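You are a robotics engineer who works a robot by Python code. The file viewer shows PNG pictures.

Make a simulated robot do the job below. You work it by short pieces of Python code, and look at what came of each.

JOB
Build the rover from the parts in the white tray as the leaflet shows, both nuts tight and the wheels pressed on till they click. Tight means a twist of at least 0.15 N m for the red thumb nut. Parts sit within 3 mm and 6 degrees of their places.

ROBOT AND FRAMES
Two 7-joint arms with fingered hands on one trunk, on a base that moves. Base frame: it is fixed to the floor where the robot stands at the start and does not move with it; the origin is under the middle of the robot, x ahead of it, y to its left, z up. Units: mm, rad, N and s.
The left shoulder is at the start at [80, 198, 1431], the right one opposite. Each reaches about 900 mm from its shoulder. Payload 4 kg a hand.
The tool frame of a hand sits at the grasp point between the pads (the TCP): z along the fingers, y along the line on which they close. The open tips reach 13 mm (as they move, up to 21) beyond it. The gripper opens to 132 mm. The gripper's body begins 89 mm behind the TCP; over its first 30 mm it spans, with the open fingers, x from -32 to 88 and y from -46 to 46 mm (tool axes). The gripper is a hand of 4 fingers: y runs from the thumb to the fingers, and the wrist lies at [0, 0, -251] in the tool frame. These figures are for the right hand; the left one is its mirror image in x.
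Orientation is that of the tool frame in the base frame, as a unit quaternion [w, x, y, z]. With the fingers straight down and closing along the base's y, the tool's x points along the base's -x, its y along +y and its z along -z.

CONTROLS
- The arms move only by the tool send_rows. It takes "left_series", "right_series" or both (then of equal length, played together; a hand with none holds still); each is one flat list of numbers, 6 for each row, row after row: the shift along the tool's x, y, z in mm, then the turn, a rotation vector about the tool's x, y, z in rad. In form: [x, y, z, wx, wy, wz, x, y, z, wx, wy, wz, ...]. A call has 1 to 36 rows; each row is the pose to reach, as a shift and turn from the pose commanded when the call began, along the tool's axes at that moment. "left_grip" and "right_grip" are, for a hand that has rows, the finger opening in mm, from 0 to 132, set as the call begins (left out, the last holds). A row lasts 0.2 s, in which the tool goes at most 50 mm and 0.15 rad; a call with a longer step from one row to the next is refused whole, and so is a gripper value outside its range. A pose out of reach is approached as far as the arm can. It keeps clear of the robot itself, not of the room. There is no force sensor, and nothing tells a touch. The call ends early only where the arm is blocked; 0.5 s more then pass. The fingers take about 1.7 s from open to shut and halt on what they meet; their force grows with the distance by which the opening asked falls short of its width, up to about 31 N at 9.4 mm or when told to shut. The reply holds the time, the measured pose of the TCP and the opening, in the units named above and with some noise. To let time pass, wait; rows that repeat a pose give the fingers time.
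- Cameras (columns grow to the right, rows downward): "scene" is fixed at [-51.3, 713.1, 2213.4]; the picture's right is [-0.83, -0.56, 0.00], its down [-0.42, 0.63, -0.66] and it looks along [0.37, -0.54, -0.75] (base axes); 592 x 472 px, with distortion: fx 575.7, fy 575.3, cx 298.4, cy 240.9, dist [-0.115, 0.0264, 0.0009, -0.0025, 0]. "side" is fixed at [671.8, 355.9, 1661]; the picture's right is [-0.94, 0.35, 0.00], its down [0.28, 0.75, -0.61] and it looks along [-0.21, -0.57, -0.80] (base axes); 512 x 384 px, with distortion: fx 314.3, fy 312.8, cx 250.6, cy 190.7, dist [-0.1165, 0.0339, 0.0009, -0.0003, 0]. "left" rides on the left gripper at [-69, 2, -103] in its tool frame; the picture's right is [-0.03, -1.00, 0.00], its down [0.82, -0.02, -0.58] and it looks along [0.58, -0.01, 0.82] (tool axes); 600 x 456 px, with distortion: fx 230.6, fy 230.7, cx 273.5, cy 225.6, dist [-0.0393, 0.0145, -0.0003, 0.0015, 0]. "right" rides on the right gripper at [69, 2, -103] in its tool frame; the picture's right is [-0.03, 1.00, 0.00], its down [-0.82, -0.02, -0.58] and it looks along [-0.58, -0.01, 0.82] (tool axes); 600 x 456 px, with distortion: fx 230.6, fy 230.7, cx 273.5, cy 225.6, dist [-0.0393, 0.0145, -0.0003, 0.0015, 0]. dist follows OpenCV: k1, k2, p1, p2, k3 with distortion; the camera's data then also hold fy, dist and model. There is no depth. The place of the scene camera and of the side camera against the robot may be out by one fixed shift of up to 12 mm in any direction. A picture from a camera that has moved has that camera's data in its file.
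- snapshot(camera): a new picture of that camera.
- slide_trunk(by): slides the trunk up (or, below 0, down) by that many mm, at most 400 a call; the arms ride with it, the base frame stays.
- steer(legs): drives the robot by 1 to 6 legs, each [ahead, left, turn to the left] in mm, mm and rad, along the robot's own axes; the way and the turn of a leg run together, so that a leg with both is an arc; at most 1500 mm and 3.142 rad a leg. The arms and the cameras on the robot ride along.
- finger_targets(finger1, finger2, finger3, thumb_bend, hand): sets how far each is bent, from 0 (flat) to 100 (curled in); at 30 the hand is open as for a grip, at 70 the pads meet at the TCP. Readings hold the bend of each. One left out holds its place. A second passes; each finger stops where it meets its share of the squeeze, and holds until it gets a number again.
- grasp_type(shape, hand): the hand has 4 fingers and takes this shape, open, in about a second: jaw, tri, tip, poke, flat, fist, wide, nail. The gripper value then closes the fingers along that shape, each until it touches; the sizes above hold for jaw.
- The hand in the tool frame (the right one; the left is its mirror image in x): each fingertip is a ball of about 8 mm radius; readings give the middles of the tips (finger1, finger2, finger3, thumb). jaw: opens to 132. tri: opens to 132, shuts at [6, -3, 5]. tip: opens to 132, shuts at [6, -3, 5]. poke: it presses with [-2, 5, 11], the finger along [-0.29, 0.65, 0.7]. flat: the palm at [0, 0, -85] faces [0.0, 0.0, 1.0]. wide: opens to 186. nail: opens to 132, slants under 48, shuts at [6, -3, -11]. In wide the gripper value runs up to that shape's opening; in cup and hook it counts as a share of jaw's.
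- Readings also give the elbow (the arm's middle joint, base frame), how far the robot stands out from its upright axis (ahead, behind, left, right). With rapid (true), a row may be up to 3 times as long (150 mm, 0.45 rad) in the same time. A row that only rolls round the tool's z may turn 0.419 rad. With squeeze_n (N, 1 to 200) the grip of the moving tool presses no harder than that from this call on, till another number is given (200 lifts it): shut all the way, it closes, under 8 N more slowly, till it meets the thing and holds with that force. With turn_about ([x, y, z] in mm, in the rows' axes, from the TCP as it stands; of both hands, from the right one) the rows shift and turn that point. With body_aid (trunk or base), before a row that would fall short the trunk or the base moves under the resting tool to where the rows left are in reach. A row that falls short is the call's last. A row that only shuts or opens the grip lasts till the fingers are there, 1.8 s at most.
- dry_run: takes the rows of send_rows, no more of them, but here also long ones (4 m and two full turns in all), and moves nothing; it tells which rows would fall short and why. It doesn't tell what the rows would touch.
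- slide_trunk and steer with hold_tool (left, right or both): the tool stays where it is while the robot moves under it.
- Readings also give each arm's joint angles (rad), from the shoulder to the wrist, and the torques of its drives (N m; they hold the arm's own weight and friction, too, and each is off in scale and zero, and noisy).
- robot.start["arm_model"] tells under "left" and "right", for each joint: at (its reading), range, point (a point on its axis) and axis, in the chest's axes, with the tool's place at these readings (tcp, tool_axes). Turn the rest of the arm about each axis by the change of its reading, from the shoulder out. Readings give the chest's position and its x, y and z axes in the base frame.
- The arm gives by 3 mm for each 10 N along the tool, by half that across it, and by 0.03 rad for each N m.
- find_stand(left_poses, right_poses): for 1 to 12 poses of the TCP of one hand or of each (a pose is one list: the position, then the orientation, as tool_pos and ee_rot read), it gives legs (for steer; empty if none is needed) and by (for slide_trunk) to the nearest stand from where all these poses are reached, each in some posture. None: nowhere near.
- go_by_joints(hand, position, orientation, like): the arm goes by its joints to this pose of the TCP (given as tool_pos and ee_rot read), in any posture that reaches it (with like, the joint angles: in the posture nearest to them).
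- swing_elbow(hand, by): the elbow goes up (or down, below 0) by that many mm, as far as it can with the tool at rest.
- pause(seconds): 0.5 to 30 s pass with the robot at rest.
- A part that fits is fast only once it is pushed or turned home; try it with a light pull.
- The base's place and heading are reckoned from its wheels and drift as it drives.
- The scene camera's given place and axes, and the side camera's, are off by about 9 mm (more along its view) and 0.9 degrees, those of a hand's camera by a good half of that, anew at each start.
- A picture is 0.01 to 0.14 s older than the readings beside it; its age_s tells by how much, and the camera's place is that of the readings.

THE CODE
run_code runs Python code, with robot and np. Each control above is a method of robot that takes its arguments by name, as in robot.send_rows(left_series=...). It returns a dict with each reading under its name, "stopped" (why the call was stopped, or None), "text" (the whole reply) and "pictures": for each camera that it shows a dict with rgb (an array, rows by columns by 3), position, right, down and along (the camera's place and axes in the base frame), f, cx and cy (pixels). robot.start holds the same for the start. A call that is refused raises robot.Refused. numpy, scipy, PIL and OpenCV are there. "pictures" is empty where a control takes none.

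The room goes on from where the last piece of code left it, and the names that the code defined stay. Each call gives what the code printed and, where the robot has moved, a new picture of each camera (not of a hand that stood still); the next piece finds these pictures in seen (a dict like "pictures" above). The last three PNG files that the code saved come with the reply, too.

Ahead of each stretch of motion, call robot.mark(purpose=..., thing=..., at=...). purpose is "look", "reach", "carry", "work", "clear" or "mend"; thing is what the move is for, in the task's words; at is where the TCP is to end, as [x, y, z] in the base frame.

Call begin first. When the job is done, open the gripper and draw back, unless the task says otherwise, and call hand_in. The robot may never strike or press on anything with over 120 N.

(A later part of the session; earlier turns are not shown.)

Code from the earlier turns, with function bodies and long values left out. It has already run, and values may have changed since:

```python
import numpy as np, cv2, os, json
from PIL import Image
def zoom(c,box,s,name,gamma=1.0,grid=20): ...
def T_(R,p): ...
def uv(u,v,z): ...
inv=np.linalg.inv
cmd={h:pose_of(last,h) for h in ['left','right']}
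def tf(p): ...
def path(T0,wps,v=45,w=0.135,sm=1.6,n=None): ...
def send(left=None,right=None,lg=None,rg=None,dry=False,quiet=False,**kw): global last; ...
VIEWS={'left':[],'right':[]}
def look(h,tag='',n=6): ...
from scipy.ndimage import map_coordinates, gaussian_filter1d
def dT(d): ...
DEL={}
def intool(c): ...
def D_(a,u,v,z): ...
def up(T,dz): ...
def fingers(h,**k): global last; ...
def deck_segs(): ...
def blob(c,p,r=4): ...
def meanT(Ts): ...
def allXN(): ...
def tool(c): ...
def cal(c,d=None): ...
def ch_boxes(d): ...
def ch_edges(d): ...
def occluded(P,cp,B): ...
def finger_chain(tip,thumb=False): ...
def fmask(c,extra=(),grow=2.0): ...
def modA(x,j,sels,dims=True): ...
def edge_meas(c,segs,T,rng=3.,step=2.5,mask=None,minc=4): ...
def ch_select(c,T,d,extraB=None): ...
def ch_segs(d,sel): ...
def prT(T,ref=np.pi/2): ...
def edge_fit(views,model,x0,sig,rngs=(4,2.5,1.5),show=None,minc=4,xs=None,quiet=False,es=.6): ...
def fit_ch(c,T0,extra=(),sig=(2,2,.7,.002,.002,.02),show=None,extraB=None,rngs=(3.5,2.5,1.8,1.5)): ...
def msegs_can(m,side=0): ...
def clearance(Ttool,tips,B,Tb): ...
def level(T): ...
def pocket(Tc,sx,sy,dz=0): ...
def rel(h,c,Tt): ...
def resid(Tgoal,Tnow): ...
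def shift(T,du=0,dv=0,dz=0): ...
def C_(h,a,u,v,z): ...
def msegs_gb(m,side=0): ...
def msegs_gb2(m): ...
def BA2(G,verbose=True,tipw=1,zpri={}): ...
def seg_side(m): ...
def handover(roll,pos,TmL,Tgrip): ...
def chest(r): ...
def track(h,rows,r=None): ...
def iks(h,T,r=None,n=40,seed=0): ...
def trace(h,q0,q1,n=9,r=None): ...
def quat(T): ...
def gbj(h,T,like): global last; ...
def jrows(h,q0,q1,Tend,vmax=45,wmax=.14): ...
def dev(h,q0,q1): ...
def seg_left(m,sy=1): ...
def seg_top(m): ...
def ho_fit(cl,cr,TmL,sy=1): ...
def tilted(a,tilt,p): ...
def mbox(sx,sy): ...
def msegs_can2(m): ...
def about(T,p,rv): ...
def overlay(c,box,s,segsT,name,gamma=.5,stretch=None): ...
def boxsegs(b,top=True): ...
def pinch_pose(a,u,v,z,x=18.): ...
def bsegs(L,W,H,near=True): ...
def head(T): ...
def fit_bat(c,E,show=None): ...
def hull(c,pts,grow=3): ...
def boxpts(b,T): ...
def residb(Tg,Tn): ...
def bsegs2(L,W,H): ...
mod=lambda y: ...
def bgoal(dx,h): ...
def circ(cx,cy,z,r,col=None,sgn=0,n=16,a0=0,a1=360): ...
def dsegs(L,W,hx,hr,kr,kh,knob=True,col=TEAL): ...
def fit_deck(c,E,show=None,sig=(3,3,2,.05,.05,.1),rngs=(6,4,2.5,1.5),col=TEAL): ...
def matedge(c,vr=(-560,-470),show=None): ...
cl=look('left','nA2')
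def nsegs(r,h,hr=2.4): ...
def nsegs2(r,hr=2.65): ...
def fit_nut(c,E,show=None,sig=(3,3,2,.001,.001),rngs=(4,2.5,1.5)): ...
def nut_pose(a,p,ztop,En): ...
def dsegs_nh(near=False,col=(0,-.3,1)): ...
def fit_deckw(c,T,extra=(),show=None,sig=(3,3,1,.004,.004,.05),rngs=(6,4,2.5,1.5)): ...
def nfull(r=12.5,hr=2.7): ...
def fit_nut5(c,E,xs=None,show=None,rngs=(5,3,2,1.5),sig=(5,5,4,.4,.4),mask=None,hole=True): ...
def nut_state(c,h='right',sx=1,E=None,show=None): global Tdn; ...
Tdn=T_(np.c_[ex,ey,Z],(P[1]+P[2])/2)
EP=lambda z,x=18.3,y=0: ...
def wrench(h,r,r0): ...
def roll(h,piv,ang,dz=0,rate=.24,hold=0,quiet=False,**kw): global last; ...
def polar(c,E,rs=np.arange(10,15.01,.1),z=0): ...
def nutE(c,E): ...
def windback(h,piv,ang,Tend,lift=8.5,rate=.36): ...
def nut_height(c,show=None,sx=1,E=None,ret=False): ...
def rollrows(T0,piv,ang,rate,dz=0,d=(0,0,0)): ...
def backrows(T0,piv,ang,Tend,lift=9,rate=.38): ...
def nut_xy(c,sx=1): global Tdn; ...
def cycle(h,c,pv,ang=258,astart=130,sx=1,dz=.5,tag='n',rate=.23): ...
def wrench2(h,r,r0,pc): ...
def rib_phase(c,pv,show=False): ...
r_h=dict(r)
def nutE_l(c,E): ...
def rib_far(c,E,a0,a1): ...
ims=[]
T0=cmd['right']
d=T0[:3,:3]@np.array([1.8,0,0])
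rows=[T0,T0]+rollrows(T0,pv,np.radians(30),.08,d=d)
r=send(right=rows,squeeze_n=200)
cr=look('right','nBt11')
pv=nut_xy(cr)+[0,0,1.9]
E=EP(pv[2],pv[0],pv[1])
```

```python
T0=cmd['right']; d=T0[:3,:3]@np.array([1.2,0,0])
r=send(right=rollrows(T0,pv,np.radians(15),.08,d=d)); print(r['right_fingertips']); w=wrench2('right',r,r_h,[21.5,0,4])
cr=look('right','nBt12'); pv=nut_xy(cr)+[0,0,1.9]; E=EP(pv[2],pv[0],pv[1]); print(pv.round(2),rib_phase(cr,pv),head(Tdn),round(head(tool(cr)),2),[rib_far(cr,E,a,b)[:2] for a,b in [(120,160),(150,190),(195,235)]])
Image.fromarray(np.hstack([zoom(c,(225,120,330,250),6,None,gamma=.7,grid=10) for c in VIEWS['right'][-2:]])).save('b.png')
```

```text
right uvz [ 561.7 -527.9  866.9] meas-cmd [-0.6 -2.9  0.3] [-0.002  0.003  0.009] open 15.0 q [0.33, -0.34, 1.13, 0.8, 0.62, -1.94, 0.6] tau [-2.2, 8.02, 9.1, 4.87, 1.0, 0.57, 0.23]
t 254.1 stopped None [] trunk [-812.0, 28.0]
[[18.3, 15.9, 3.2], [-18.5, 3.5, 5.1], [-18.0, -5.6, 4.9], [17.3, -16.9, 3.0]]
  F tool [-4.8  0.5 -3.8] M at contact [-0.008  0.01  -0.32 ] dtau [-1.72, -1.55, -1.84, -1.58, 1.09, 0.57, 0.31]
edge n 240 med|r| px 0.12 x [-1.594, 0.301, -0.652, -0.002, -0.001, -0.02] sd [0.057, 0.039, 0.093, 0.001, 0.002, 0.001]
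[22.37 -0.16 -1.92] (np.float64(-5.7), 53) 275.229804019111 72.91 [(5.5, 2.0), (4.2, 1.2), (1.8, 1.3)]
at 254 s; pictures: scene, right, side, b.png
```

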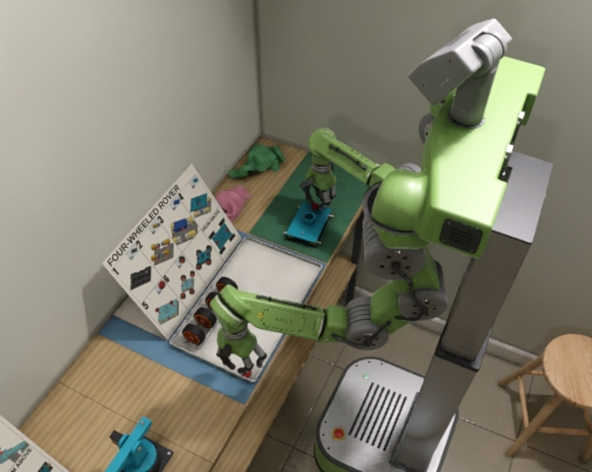

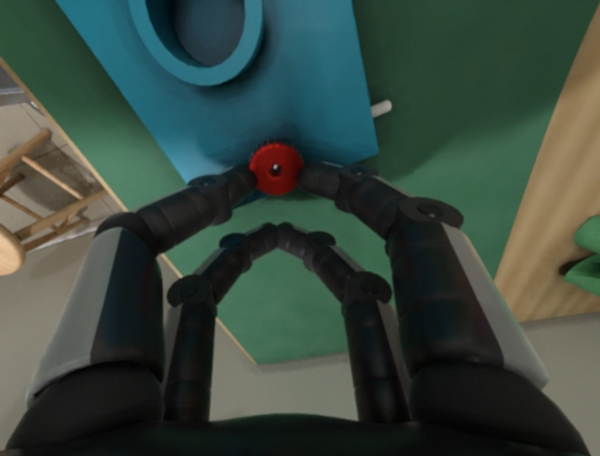

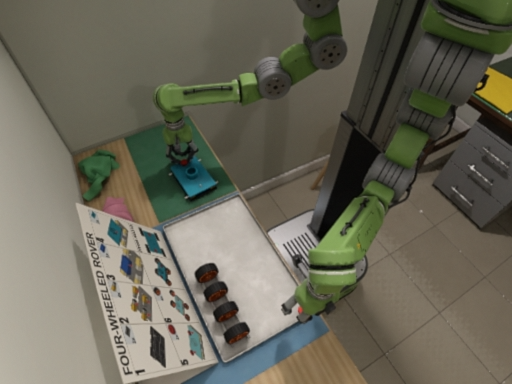

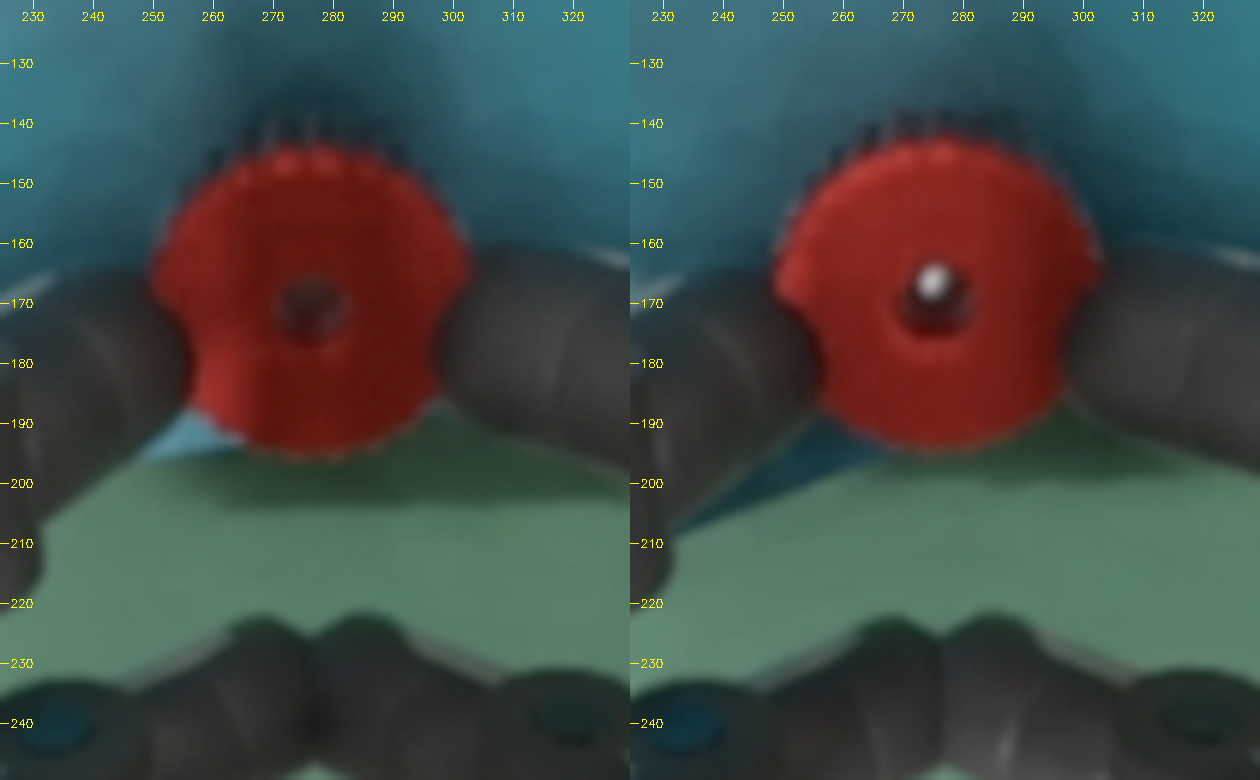

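```python
T0=cmd['right']; Tpark=D_(90,560,-630,925)
robot.mark(purpose='clear',thing='red thumb nut',at=Tpark[:3,3].tolist())
r=send(right=[T0,T0,T0,up(T0,4),up(T0,14),up(T0,30)],rg=34,squeeze_n=24)
c_=look('right','nBdone'); pv=nut_xy(c_); nut_height(c_); print(tf(Tdn[:3,3]),head(Tdn))
EPl=lambda z,x=-18.2,y=0:T_(np.diag([1.,-1,-1]),[x,y,z])
nA=uv(479.4,111.6,842.4)
Tl=rel('left',cl,nut_pose(90,nA,nA[2],EPl(21)))
robot.mark(purpose='reach',thing='red thumb nut',at=up(Tl,-12)[:3,3].tolist())
RR=path(cmd['right'],[up(cmd['right'],18),Tpark],n=8); RL=path(cmd['left'],[(up(Tl,15),14),(Tl,7)],n=9)
r=send(left=RL,right=RR,lg=4); print(r['left_fingertips'])
cl=look('left','nA3')
zoom(cl,(190,100,370,260),5,'b.png',gamma=.9);
```

```text
right uvz [ 562.2 -525.8  897.1] meas-cmd [-0.1 -0.8  0.5] [0.001 0.003 0.005] open 34.3 q [0.33, -0.38, 1.2, 0.83, 0.68, -2.04, 0.66] tau [-0.73, 9.07, 11.34, 6.18, 0.02, -0.08, -0.01]
t 256.6 stopped None [] trunk [-812.0, 28.0]
edge n 256 med|r| px 0.11 x [-0.126, -0.579, 1.07, 0.001, -0.001, 0.004] sd [0.061, 0.036, 0.109, 0.001, 0.002, 0.001]
nBdone tcp above deck 42.34 nut top 13.55 lat -0.01 scale 0.012
[ 561.64894545 -446.19044456  855.02241328] 275.4452776395449
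left uvz [479.7 128.6 862.7] meas-cmd [ 0.6 -0.6 -0.1] [ 0.001 -0.002  0.001] open 5.9 q [0.43, -0.45, 0.74, 1.44, 0.75, -2.15, 0.32] tau [-0.16, 5.98, 9.11, 6.57, -0.17, 0.1, -0.09]
right uvz [ 560.7 -631.2  924.4] meas-cmd [ 0.7 -1.2 -0.6] [ 0.006 -0.     0.   ] open 34.3 q [0.56, -0.18, 1.13, 0.76, 0.73, -2.12, 0.17] tau [-0.87, 10.37, 11.34, 6.29, -0.09, -0.02, 0.01]
t 258.9 stopped None [] trunk [-812.0, 28.0]
[[-17.9, 15.3, 5.2], [17.7, 9.7, 4.8], [17.4, -10.5, 4.5], [-18.3, -9.5, 5.0]]
at 259 s; pictures: scene, right, left, side, b.png
```

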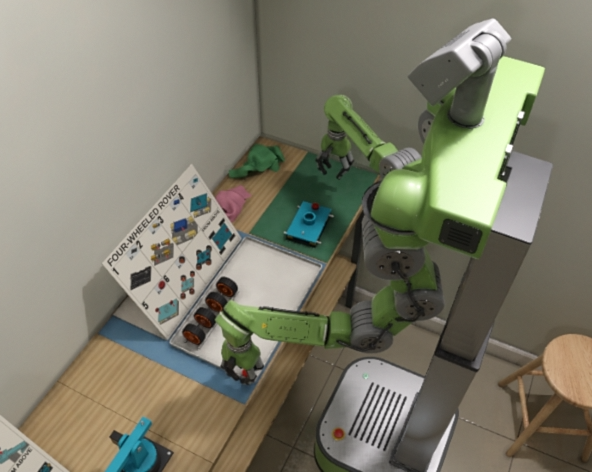

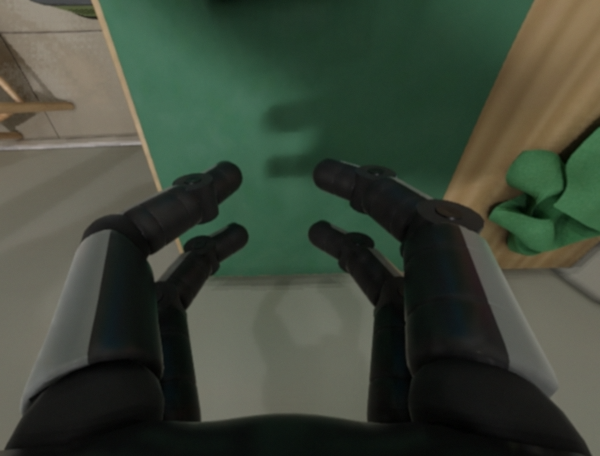

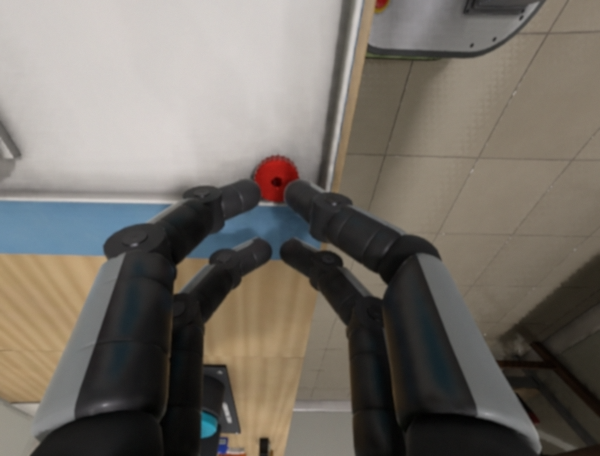

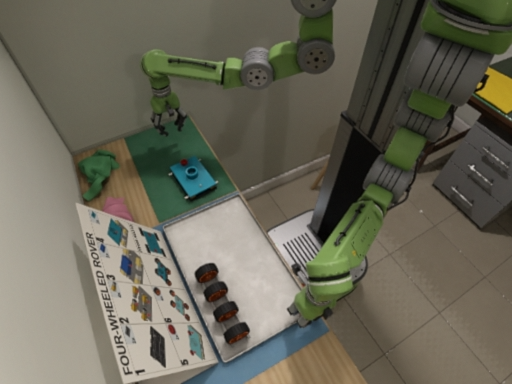

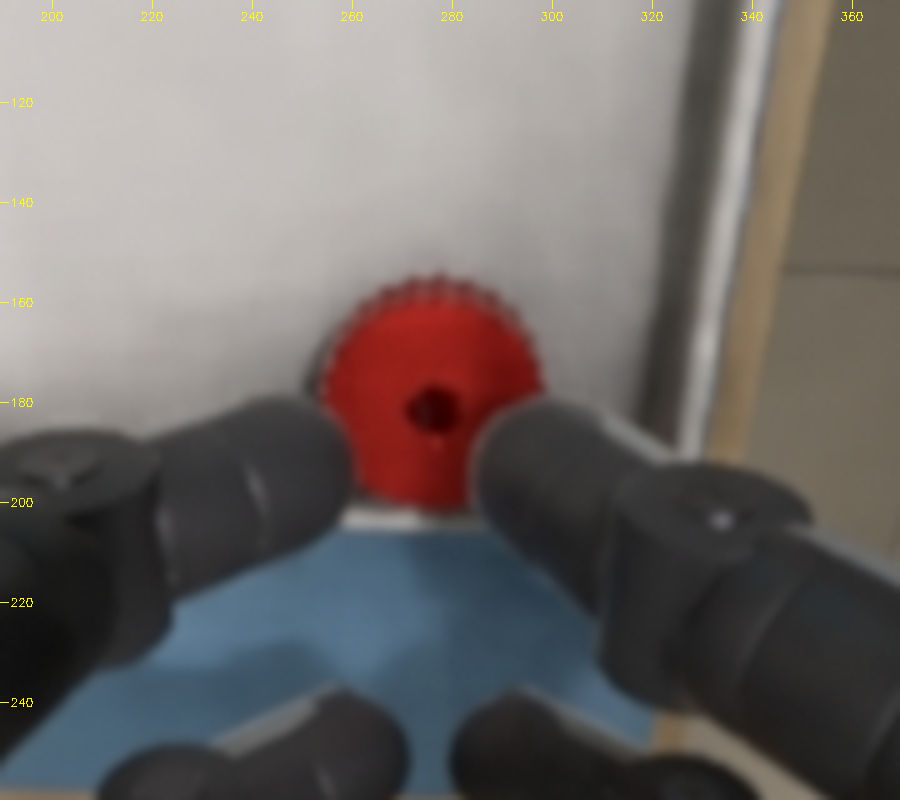

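```python
def nfit(c,E,show=None,sig=(3,3,1),grow=-1.5):
    x=edge_fit([(intool(c),fmask(c,grow=grow))],lambda y,j:(nfull(),E@dT([y[0],y[1],y[2],0,0,0])),np.zeros(3),sig,minc=3,rngs=(5,3,2,1.5),quiet=True,show=show); E2=E@dT([x[0],x[1],x[2],0,0,0]); print('nut in tool',E2[:3,3].round(2)); return E2
E=nfit(cl,inv(tool(cl))@T_(tool(cl)[:3,:3]@np.diag([1.,-1,-1]),nA))
T0=cmd['left']; Tg=T0@T_(np.eye(3),[E[0,3]+18.1,E[1,3]-0.8,E[2,3]-15.5])
r=send(left=path(T0,[Tg],n=4),lg=3); print(r['left_fingertips'],r['left_bend']); l_h=dict(r)
cl=look('left','nA4'); E=nfit(cl,EPl(15.5,-18.1,.8),show='a.png')
zoom(cl,(190,100,370,260),5,'b.png',gamma=.9);
```

```text
nut in tool [-17.32   0.03  20.47]
left uvz [477.6 129.4 857.7] meas-cmd [-0.7 -0.6 -0.1] [ 0.001 -0.002  0.001] open 3.2 q [0.43, -0.45, 0.73, 1.44, 0.74, -2.13, 0.3] tau [0.29, 5.84, 9.17, 6.8, -0.06, -0.03, -0.1]
t 260.1 stopped None [] trunk [-812.0, 28.0]
[[-18.0, 10.3, 5.1], [17.7, 9.7, 4.8], [17.4, -10.5, 4.5], [-18.1, -8.5, 4.4]] [69.0, 69.0, 69.0, 69.0]
nut in tool [-18.26   0.61  15.61]
at 260 s; pictures: scene, left, side, a.png, b.png
```

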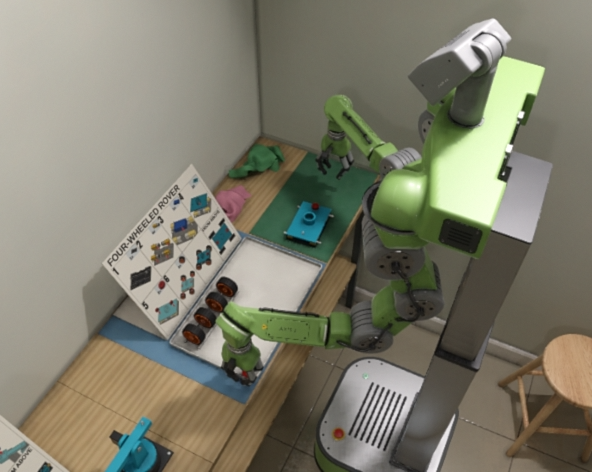

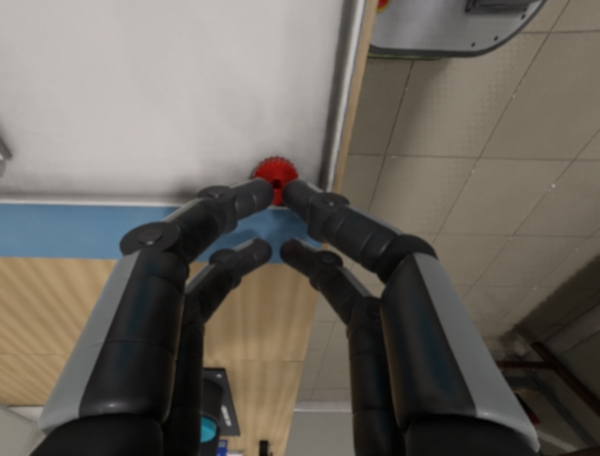

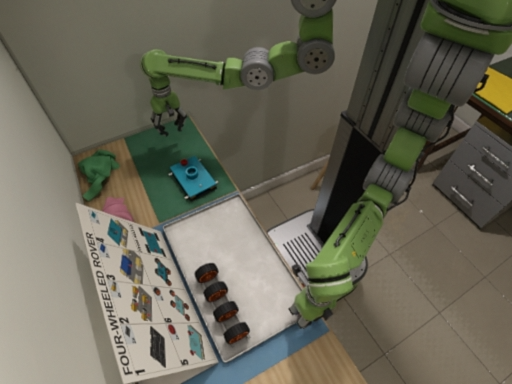

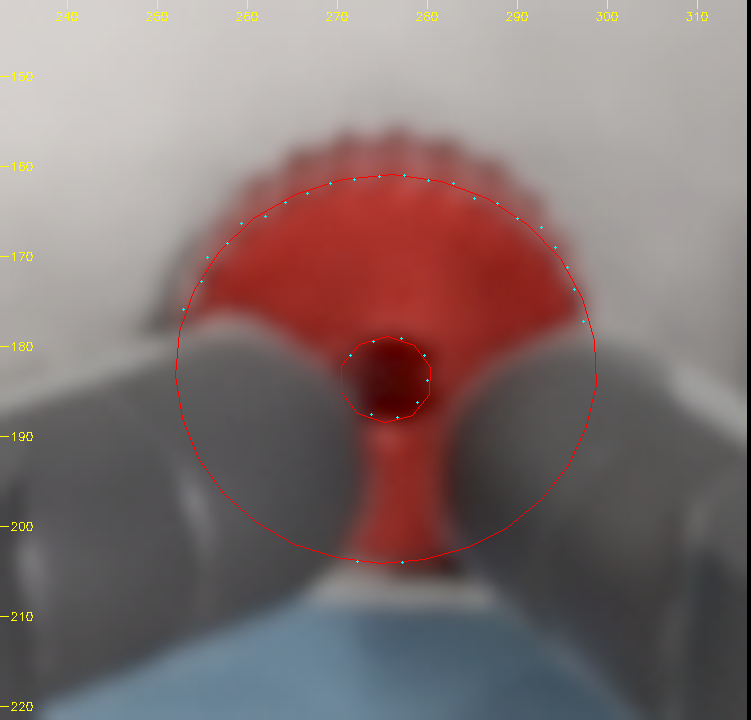

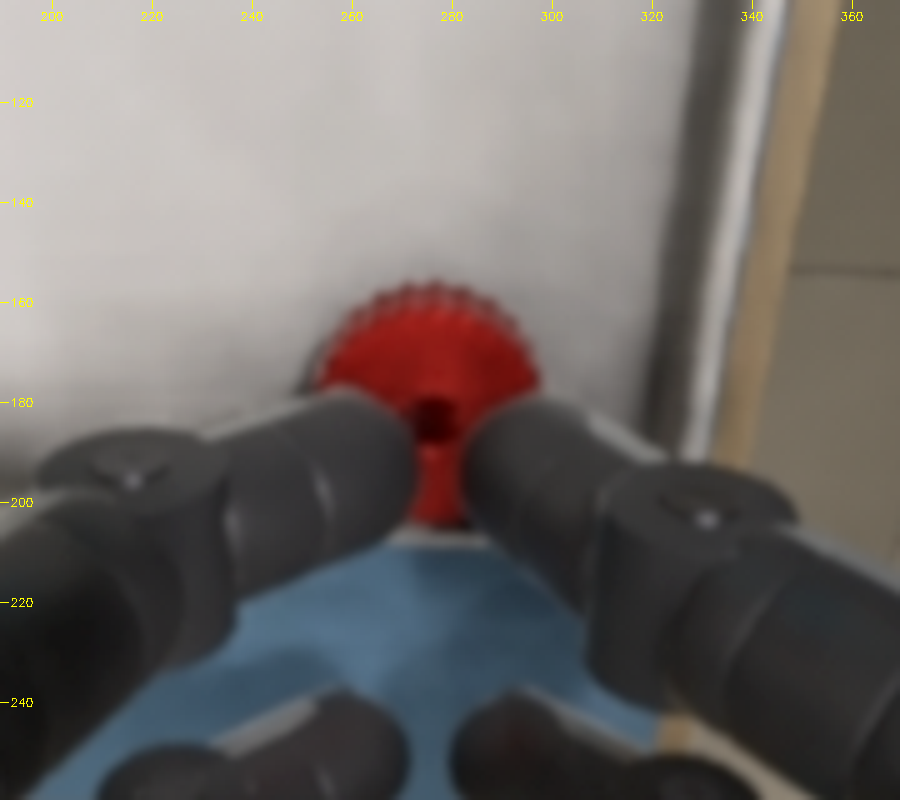

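```python
T0=cmd['left']; Tp=T0@T_(np.eye(3),[-.2,-1.5,6.4])
Te=shift(Tp,17,-2,0)
robot.mark(purpose='work',thing='red thumb nut',at=Te[:3,3].tolist())
r=send(left=path(T0,[(Tp,3.2)],sm=1.2)+path(Tp,[(Te,4)])); print(r['left_fingertips']); w=wrench2('left',r,l_h,[-18,0,11])
cl=look('left','nA5'); E=nfit(cl,EPl(11,-18.1,0),show='a.png'); print(tf((tool(cl)@E)[:3,3]))
zoom(cl,(190,100,370,260),5,'b.png',gamma=.9);
```

```text
left uvz [493.5 127.5 854.1] meas-cmd [-0.4 -0.4  2.7] [-0.     0.003 -0.   ] open 3.2 q [0.41, -0.39, 0.72, 1.38, 0.73, -2.12, 0.32] tau [0.09, 5.16, 7.88, 5.87, 0.17, 0.73, -0.13]
t 262.5 stopped None [] trunk [-812.0, 28.0]
[[-18.3, 9.6, 4.5], [17.7, 9.7, 4.8], [17.4, -10.5, 4.5], [-18.7, -9.1, 4.9]]
  F tool [-0.2 -3.5 -6.5] M at contact [ 0.014  0.006 -0.09 ] dtau [-0.2, -0.68, -1.29, -0.93, 0.23, 0.76, -0.03]
nut in tool [-18.85  -2.69  10.48]
[490.88111749 108.5427715  843.82727098]
at 262 s; pictures: scene, left, side, a.png, b.png
```

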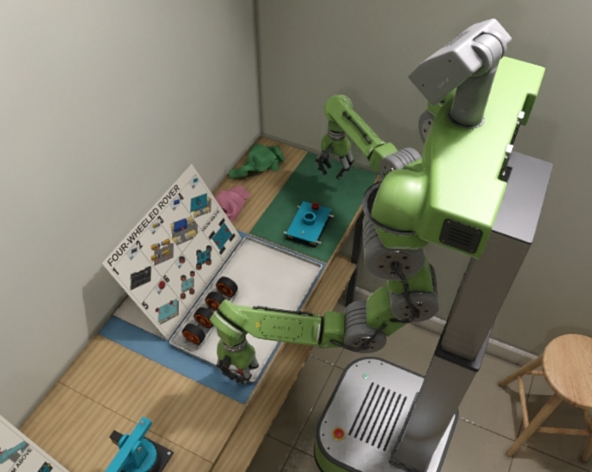

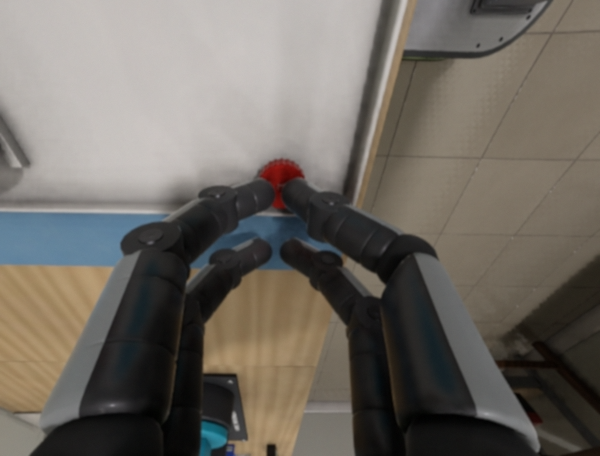

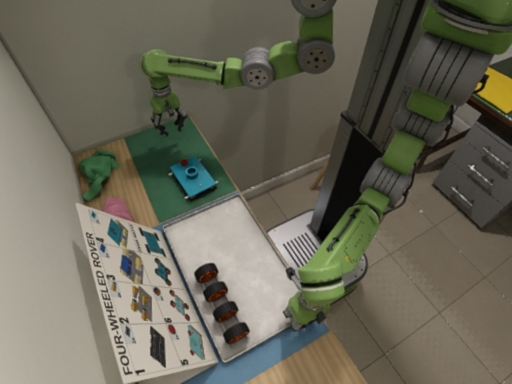

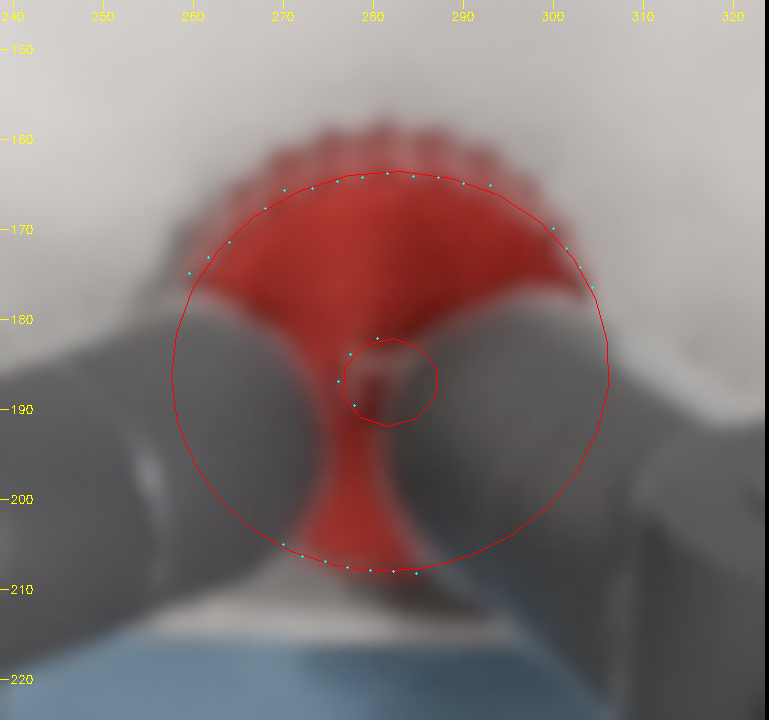

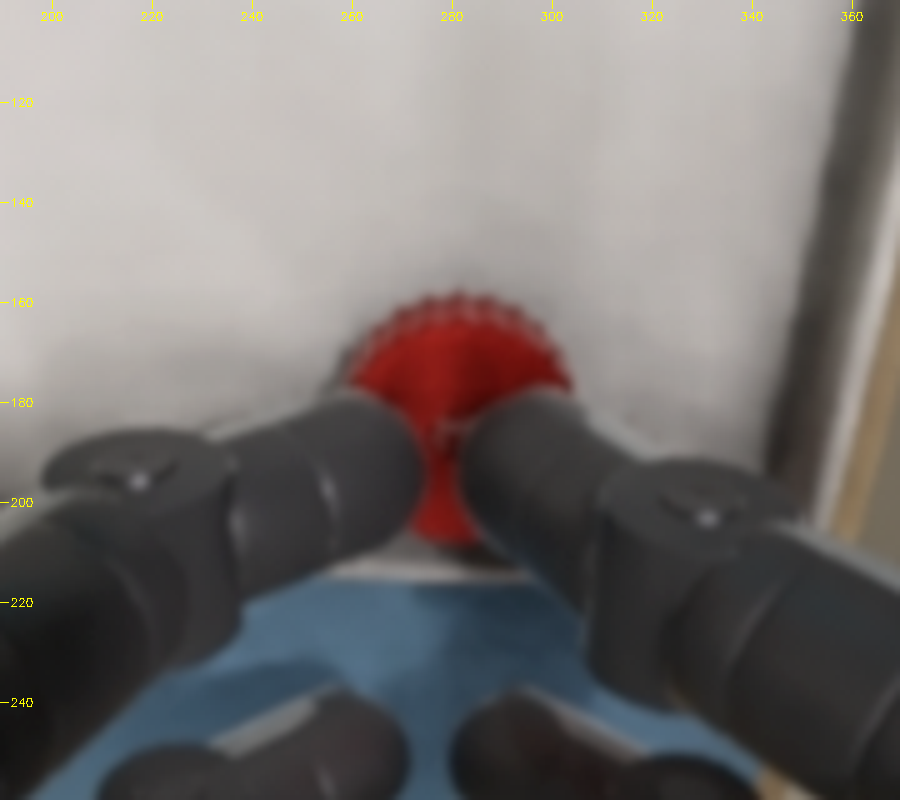

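```python
T0=cmd['left']; Tn=tool(cl)@E
Tg=T0@T_(np.eye(3),[E[0,3]+18.2-.2,E[1,3]-0.8,0]); Tg=up(Tg,(tool(cl)[2,3]-T0[2,3])-E[2,3]+0.2)
robot.mark(purpose='reach',thing='red thumb nut',at=Tg[:3,3].tolist())
r=send(left=[up(T0,4),up(T0,7.5)],quiet=True)
r=send(left=path(cmd['left'],[up(Tg,15)],n=3)+path(up(Tg,15),[(Tg,6)]),lg=32); print(r['left_fingertips']); l_h=dict(r)
cl=look('left','nA6'); E=nfit(cl,EPl(0.5,-18.2,0),show='a.png',sig=(3,3,1.5)); print(tf((tool(cl)@E)[:3,3]))
zoom(cl,(190,100,370,260),5,'b.png',gamma=.9);
```

```text
left uvz [490.7 127.2 844.8] meas-cmd [0.4 0.2 0.8] [-0. -0. -0.] open 30.8 q [0.41, -0.39, 0.7, 1.38, 0.7, -2.07, 0.29] tau [0.7, 5.62, 9.2, 7.43, -0.14, 0.03, -0.19]
t 266.4 stopped None [] trunk [-812.0, 28.0]
[[-18.3, 24.0, 5.7], [18.9, 24.0, 4.9], [17.8, -24.0, 5.2], [-18.8, -23.9, 4.9]]
nut in tool [-18.27   0.24   1.09]
[490.86692608 108.7174566  843.59742578]
at 266 s; pictures: scene, left, side, a.png, b.png
```

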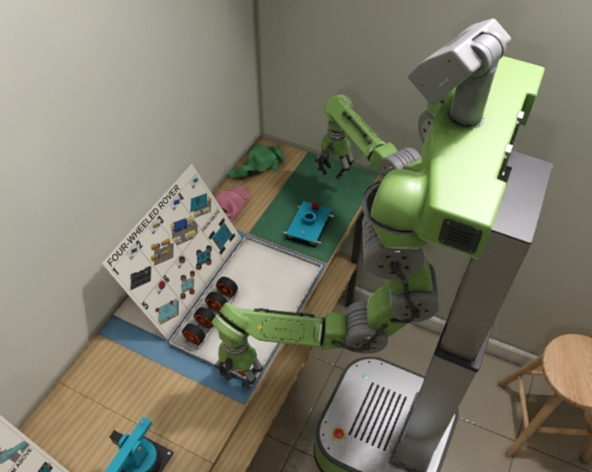

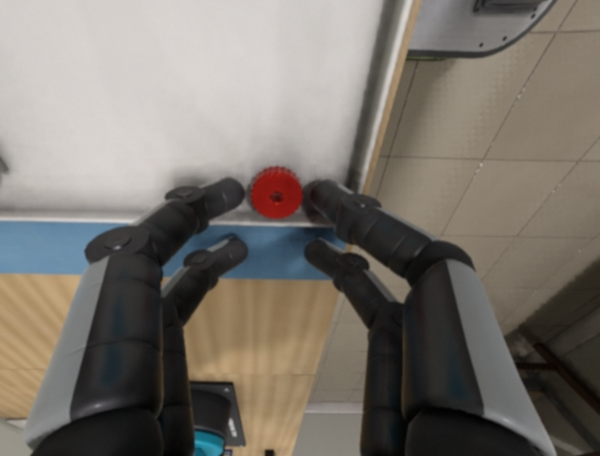

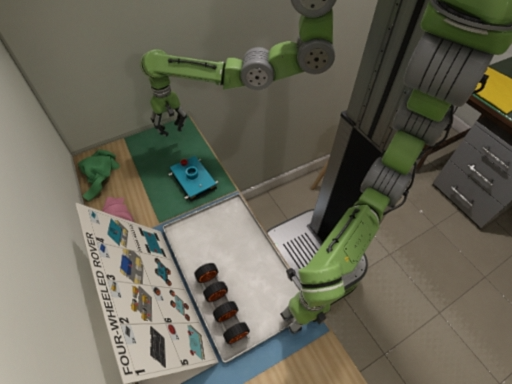

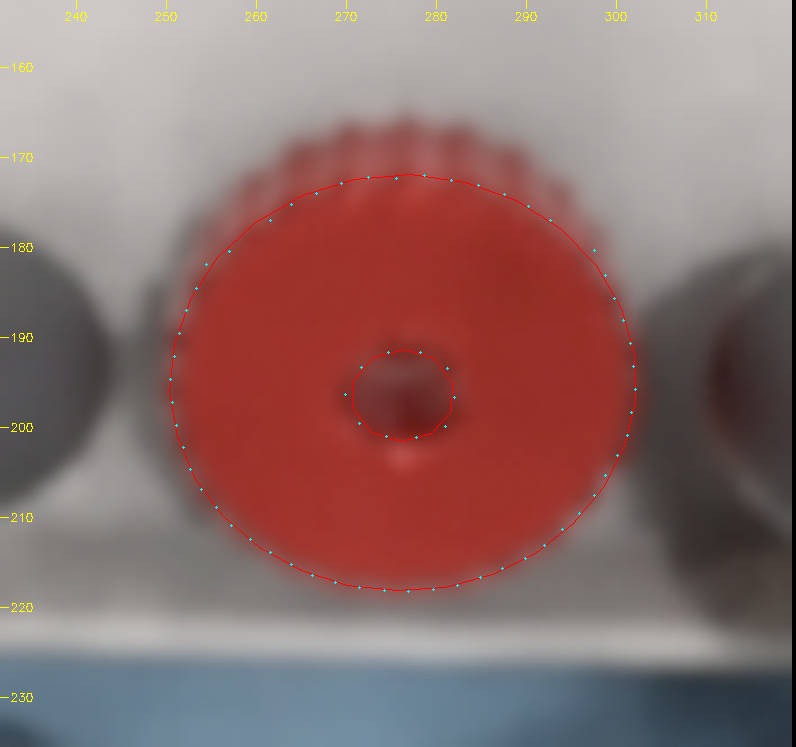

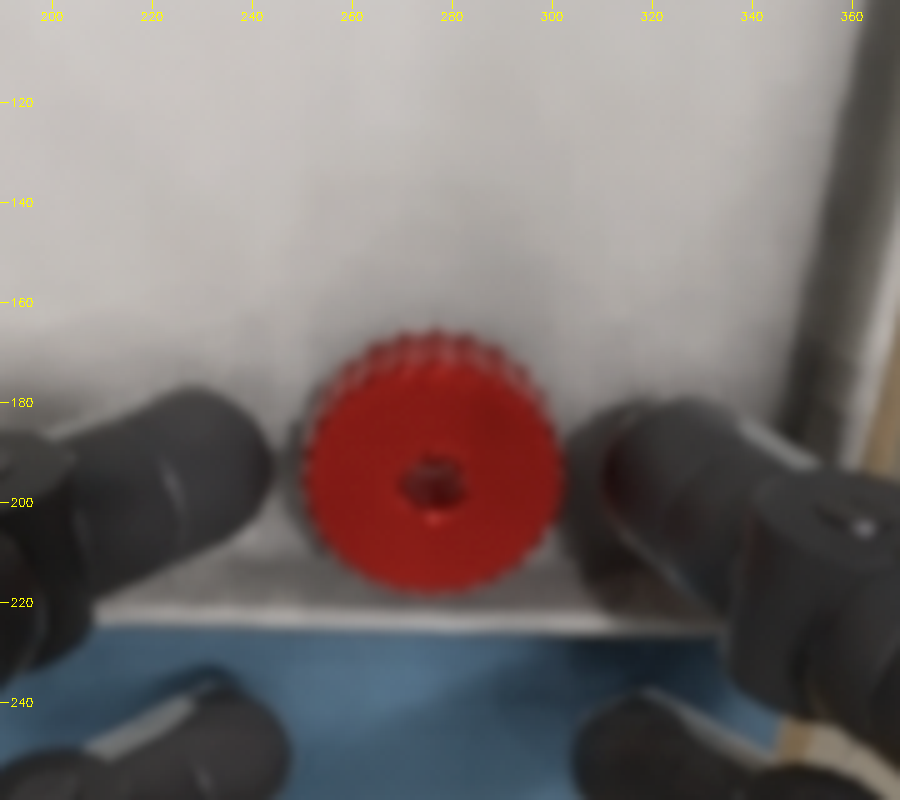

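```python
T0=cmd['left']; Tg=up(T0,-1.4)
r=send(left=[Tg]*7,lg=0,squeeze_n=12); print(r['left_fingertips'],r['left_bend'])
cl=look('left','nA7'); E=nfit(cl,EPl(0,-18.2,0),show='a.png',sig=(3,3,1.5))
Tdeck=level(Tdn); studL=(Tdeck@np.array([-59.85,0,0,1]))[:3]; print(tf(studL))
T0=cmd['left']; Th=nut_pose(160,studL,855+10.5+14.5+5,E)
rows=path(T0,[(up(T0,8),7),(up(T0,45),25),(up(Th,18),42),(Th,10)]); q=track('left',rows)
q2=track('left',rows+[nut_pose(a,studL,872,E) for a in np.arange(165,230,5)]); print(q2[-13:,6].round(2))
q2=track('left',rows+[nut_pose(a,studL,872,E) for a in np.arange(160,-50,-10)]); print(q2[-21:,6].round(2))
```

```text
left uvz [490.2 126.5 842.8] meas-cmd [-0.2 -0.4  0.2] [-0.002 -0.001 -0.   ] open 15.4 q [0.41, -0.39, 0.69, 1.38, 0.7, -2.06, 0.29] tau [0.08, 6.17, 9.53, 7.1, -0.03, -0.01, -0.13]
t 268.2 stopped None [] trunk [-812.0, 28.0]
[[-17.9, 18.3, 4.8], [17.6, 6.7, 3.9], [18.0, -6.0, 3.3], [-18.7, -18.5, 4.8]] [64.0, 71.0, 71.0, 63.0]
nut in tool [-17.46  -0.76  -1.75]
[ 555.96947846 -386.61053054  855.02241328]
left n 19 err 0.0 q [-0.82, 0.31, 0.67, 0.57, 0.6, -1.88, 2.64] min [-0.82, -0.55, 0.67, 0.57, 0.6, -2.23, 0.29] max [0.41, 0.31, 1.01, 1.42, 0.79, -1.88, 2.66] elbow [ 332. -158. 1178.]
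left n 32 err 99.9 q [-0.69, 1.34, -0.44, 0.04, 0.56, -1.08, 2.99] min [-0.83, -0.55, -0.44, 0.04, 0.48, -2.23, 0.29] max [0.41, 1.35, 1.01, 1.42, 0.79, -1.08, 2.99] elbow [ 434. -205. 1288.]
[2.7  2.79 2.88 2.96 2.99 2.99 2.99 2.99 2.99 2.99 2.99 2.99 2.99]
left n 40 err 0.0 q [-0.8, 0.63, 0.19, 0.68, 0.57, -1.82, -0.9] min [-0.82, -0.55, 0.19, 0.56, 0.57, -2.23, -0.9] max [0.41, 0.63, 1.01, 1.42, 0.79, -1.81, 2.66] elbow [ 359. -181. 1178.]
[ 2.62  2.44  2.27  2.09  1.91  1.73  1.55  1.38  1.2   1.02  0.84  0.66
  0.48  0.31  0.13 -0.04 -0.21 -0.39 -0.56 -0.73 -0.9 ]
at 268 s; pictures: scene, left, side, a.png
```

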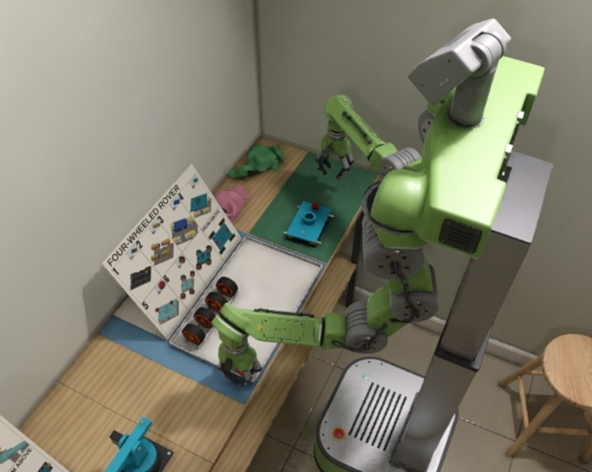

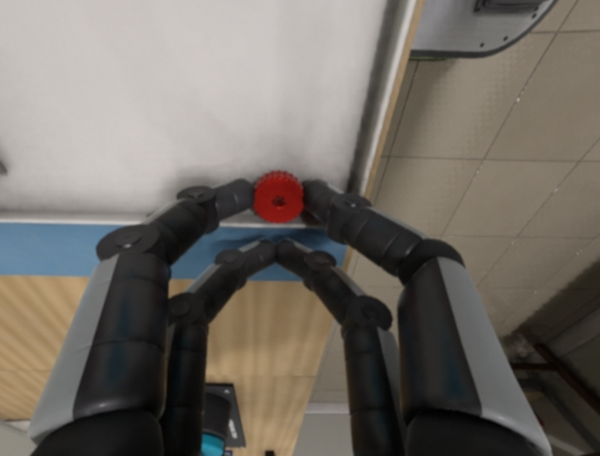

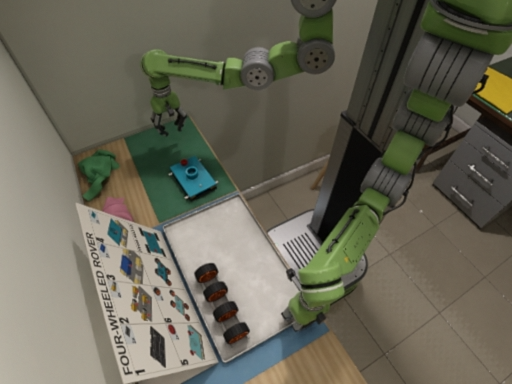

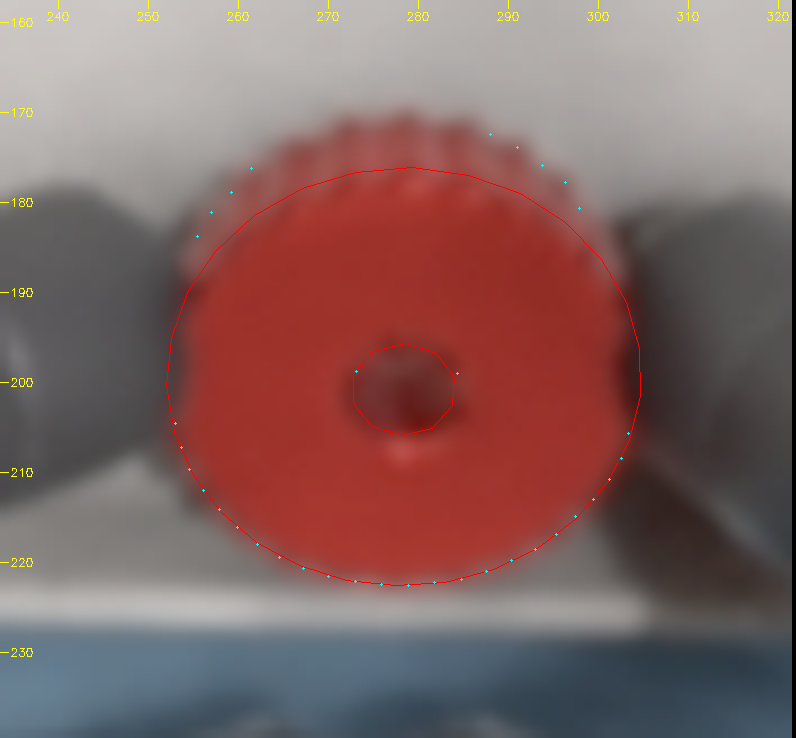

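```python
E=EPl(-1,-17.2,-.76)
Th=nut_pose(168,studL,855+10.5+14.5+4.5,E)
robot.mark(purpose='carry',thing='red thumb nut',at=up(Th,-11)[:3,3].tolist())
rows=path(T0,[(up(T0,8),7),(up(T0,45),25),(up(Th,18),42),(Th,10)])
r=send(left=rows); print(r['left_fingertips']); l_h=dict(r)
cl=look('left','nA8')
E5=fit_nut5(cl,E,show='a.png',mask=fmask(cl,grow=-1.5),sig=(3,3,1.5,.2,.2)); print('nut',E5[:3,3].round(2),E5[:3,2].round(3),'bottom',(E5@np.array([0,0,-14.5,1]))[:3].round(1))
pv=nut_xy(cl,-1); print('stud top in tool',(inv(tool(cl))@Tdn@np.array([-59.85,0,10.5,1]))[:3].round(2),'axis',(inv(tool(cl))@Tdn)[:3,2].round(3))
fit_deckw(cl,Tdn,show='b.png');
```

```text
left uvz [ 538.7 -380.7  883.2] meas-cmd [-0.6  1.6 -0.3] [ 0.003  0.004 -0.003] open 13.2 q [-0.82, 0.27, 0.78, 0.46, 0.58, -1.83, 2.76] tau [0.0, 15.92, 12.88, 6.72, -0.1, -0.02, -0.15]
t 273.1 stopped None [] trunk [-812.0, 28.0]
[[-17.9, 18.3, 4.8], [17.9, 3.9, 3.8], [18.0, -4.2, 4.3], [-19.5, -16.8, 5.2]]
edge n 52 med|r| px 0.13 x [1.048, -0.724, 0.154, 0.022, 0.001] sd [0.456, 0.092, 0.821, 0.021, 0.022]
nut [-16.15  -0.04  -1.15] [ 0.001  0.022 -1.   ] bottom [-16.2  -0.4  13.3]
edge n 282 med|r| px 0.26 x [-0.754, 0.851, -0.843, -0.0, -0.012, 0.002] sd [0.063, 0.025, 0.093, 0.002, 0.001, 0.001]
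stud top in tool [-17.92  -1.05  19.06] axis [ 0.001  0.009 -1.   ]
edge n 282 med|r| px 0.22 x [0.231, -0.026, -0.5, -0.003, -0.004, -0.0] sd [0.071, 0.025, 0.109, 0.001, 0.001, 0.001]
at 273 s; pictures: scene, left, side, a.png, b.png
```

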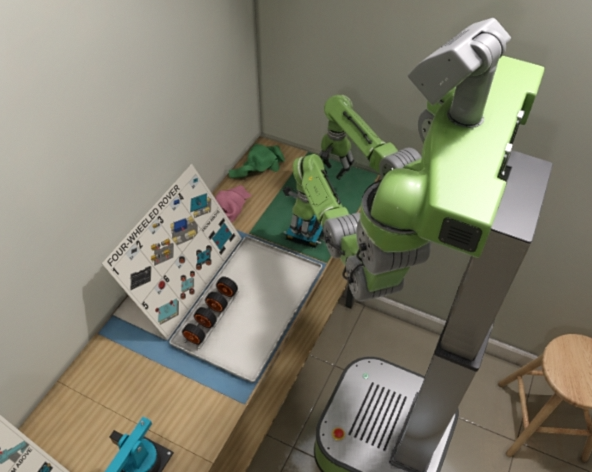

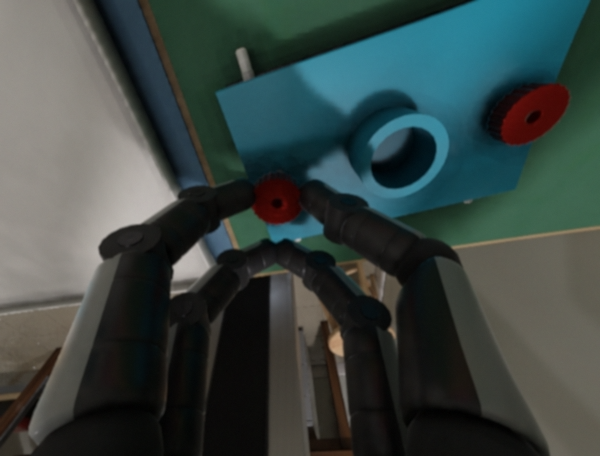

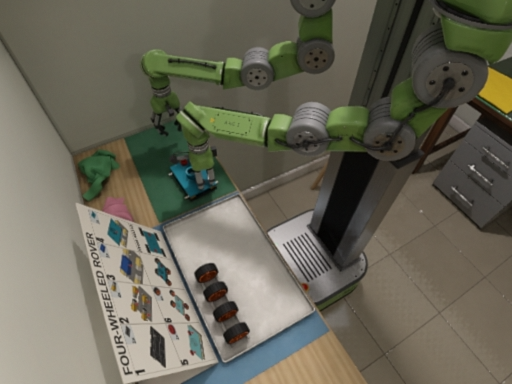

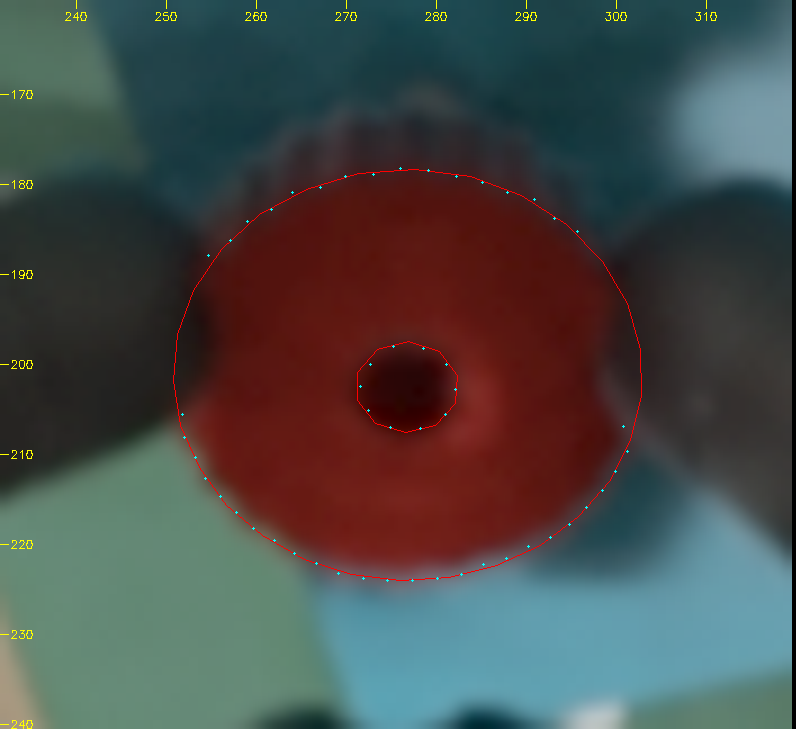

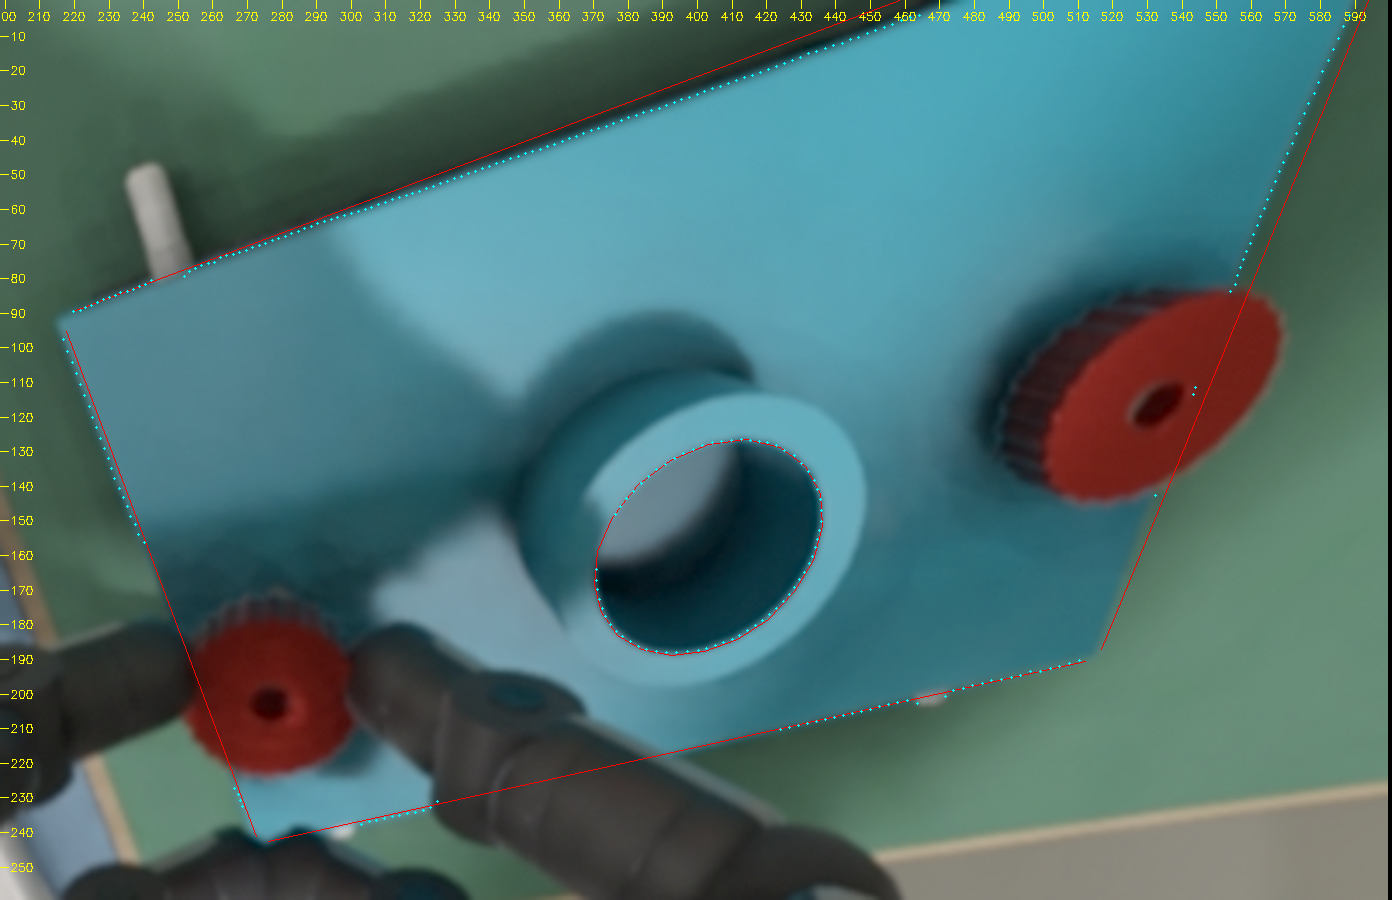

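```python
S_all=[(a,b,(0,-.3,1),d) for a,b,_,d in dsegs_nh()[:4]]+dsegs_nh()[4:]
mk=fmask(cl,[hull(intool(cl),np.array([s[0] for s in circ(-16,0,2,15)]),6),np.array([(480,80),(575,80),(575,146),(480,146)])])
x=edge_fit([(cal(cl),mk)],lambda y,j:(S_all,Tdn@dT(y)),np.zeros(6),(3,3,3,.05,.05,.05),rngs=(7,5,3,2,1.5),minc=1.5,show='a.png'); Tq=Tdn@dT(x)
Et=inv(tool(cl))@Tq; print('stud top in tool',(Et@np.array([-59.85,0,10.5,1]))[:3].round(2),'axis',Et[:3,2].round(3))
overlay(cl,(255,158,303,200),20,[(circ(-59.85,0,0,3.)+circ(-59.85,0,8,2.5),Tq,(255,255,0))],'b.png',gamma=.5);
print(DEL)
```

```text
edge n 305 med|r| px 0.23 x [-0.145, 0.002, -0.023, 0.002, -0.002, -0.0] sd [0.062, 0.024, 0.088, 0.001, 0.001, 0.001]
stud top in tool [-17.85  -0.9   19.19] axis [ 0.004  0.01  -1.   ]
{'left': array([-9.51760207e-01, -4.27479275e+00,  2.74280716e+00,  2.81112961e-03,
       -3.61440223e-03, -1.91696729e-04]), 'right': array([-1.64956861e+00,  4.55775224e+00,  3.33797279e+00, -3.27655557e-03,
        1.05597731e-03,  2.00804670e-03])}
at 273 s; pictures: a.png, b.png
```

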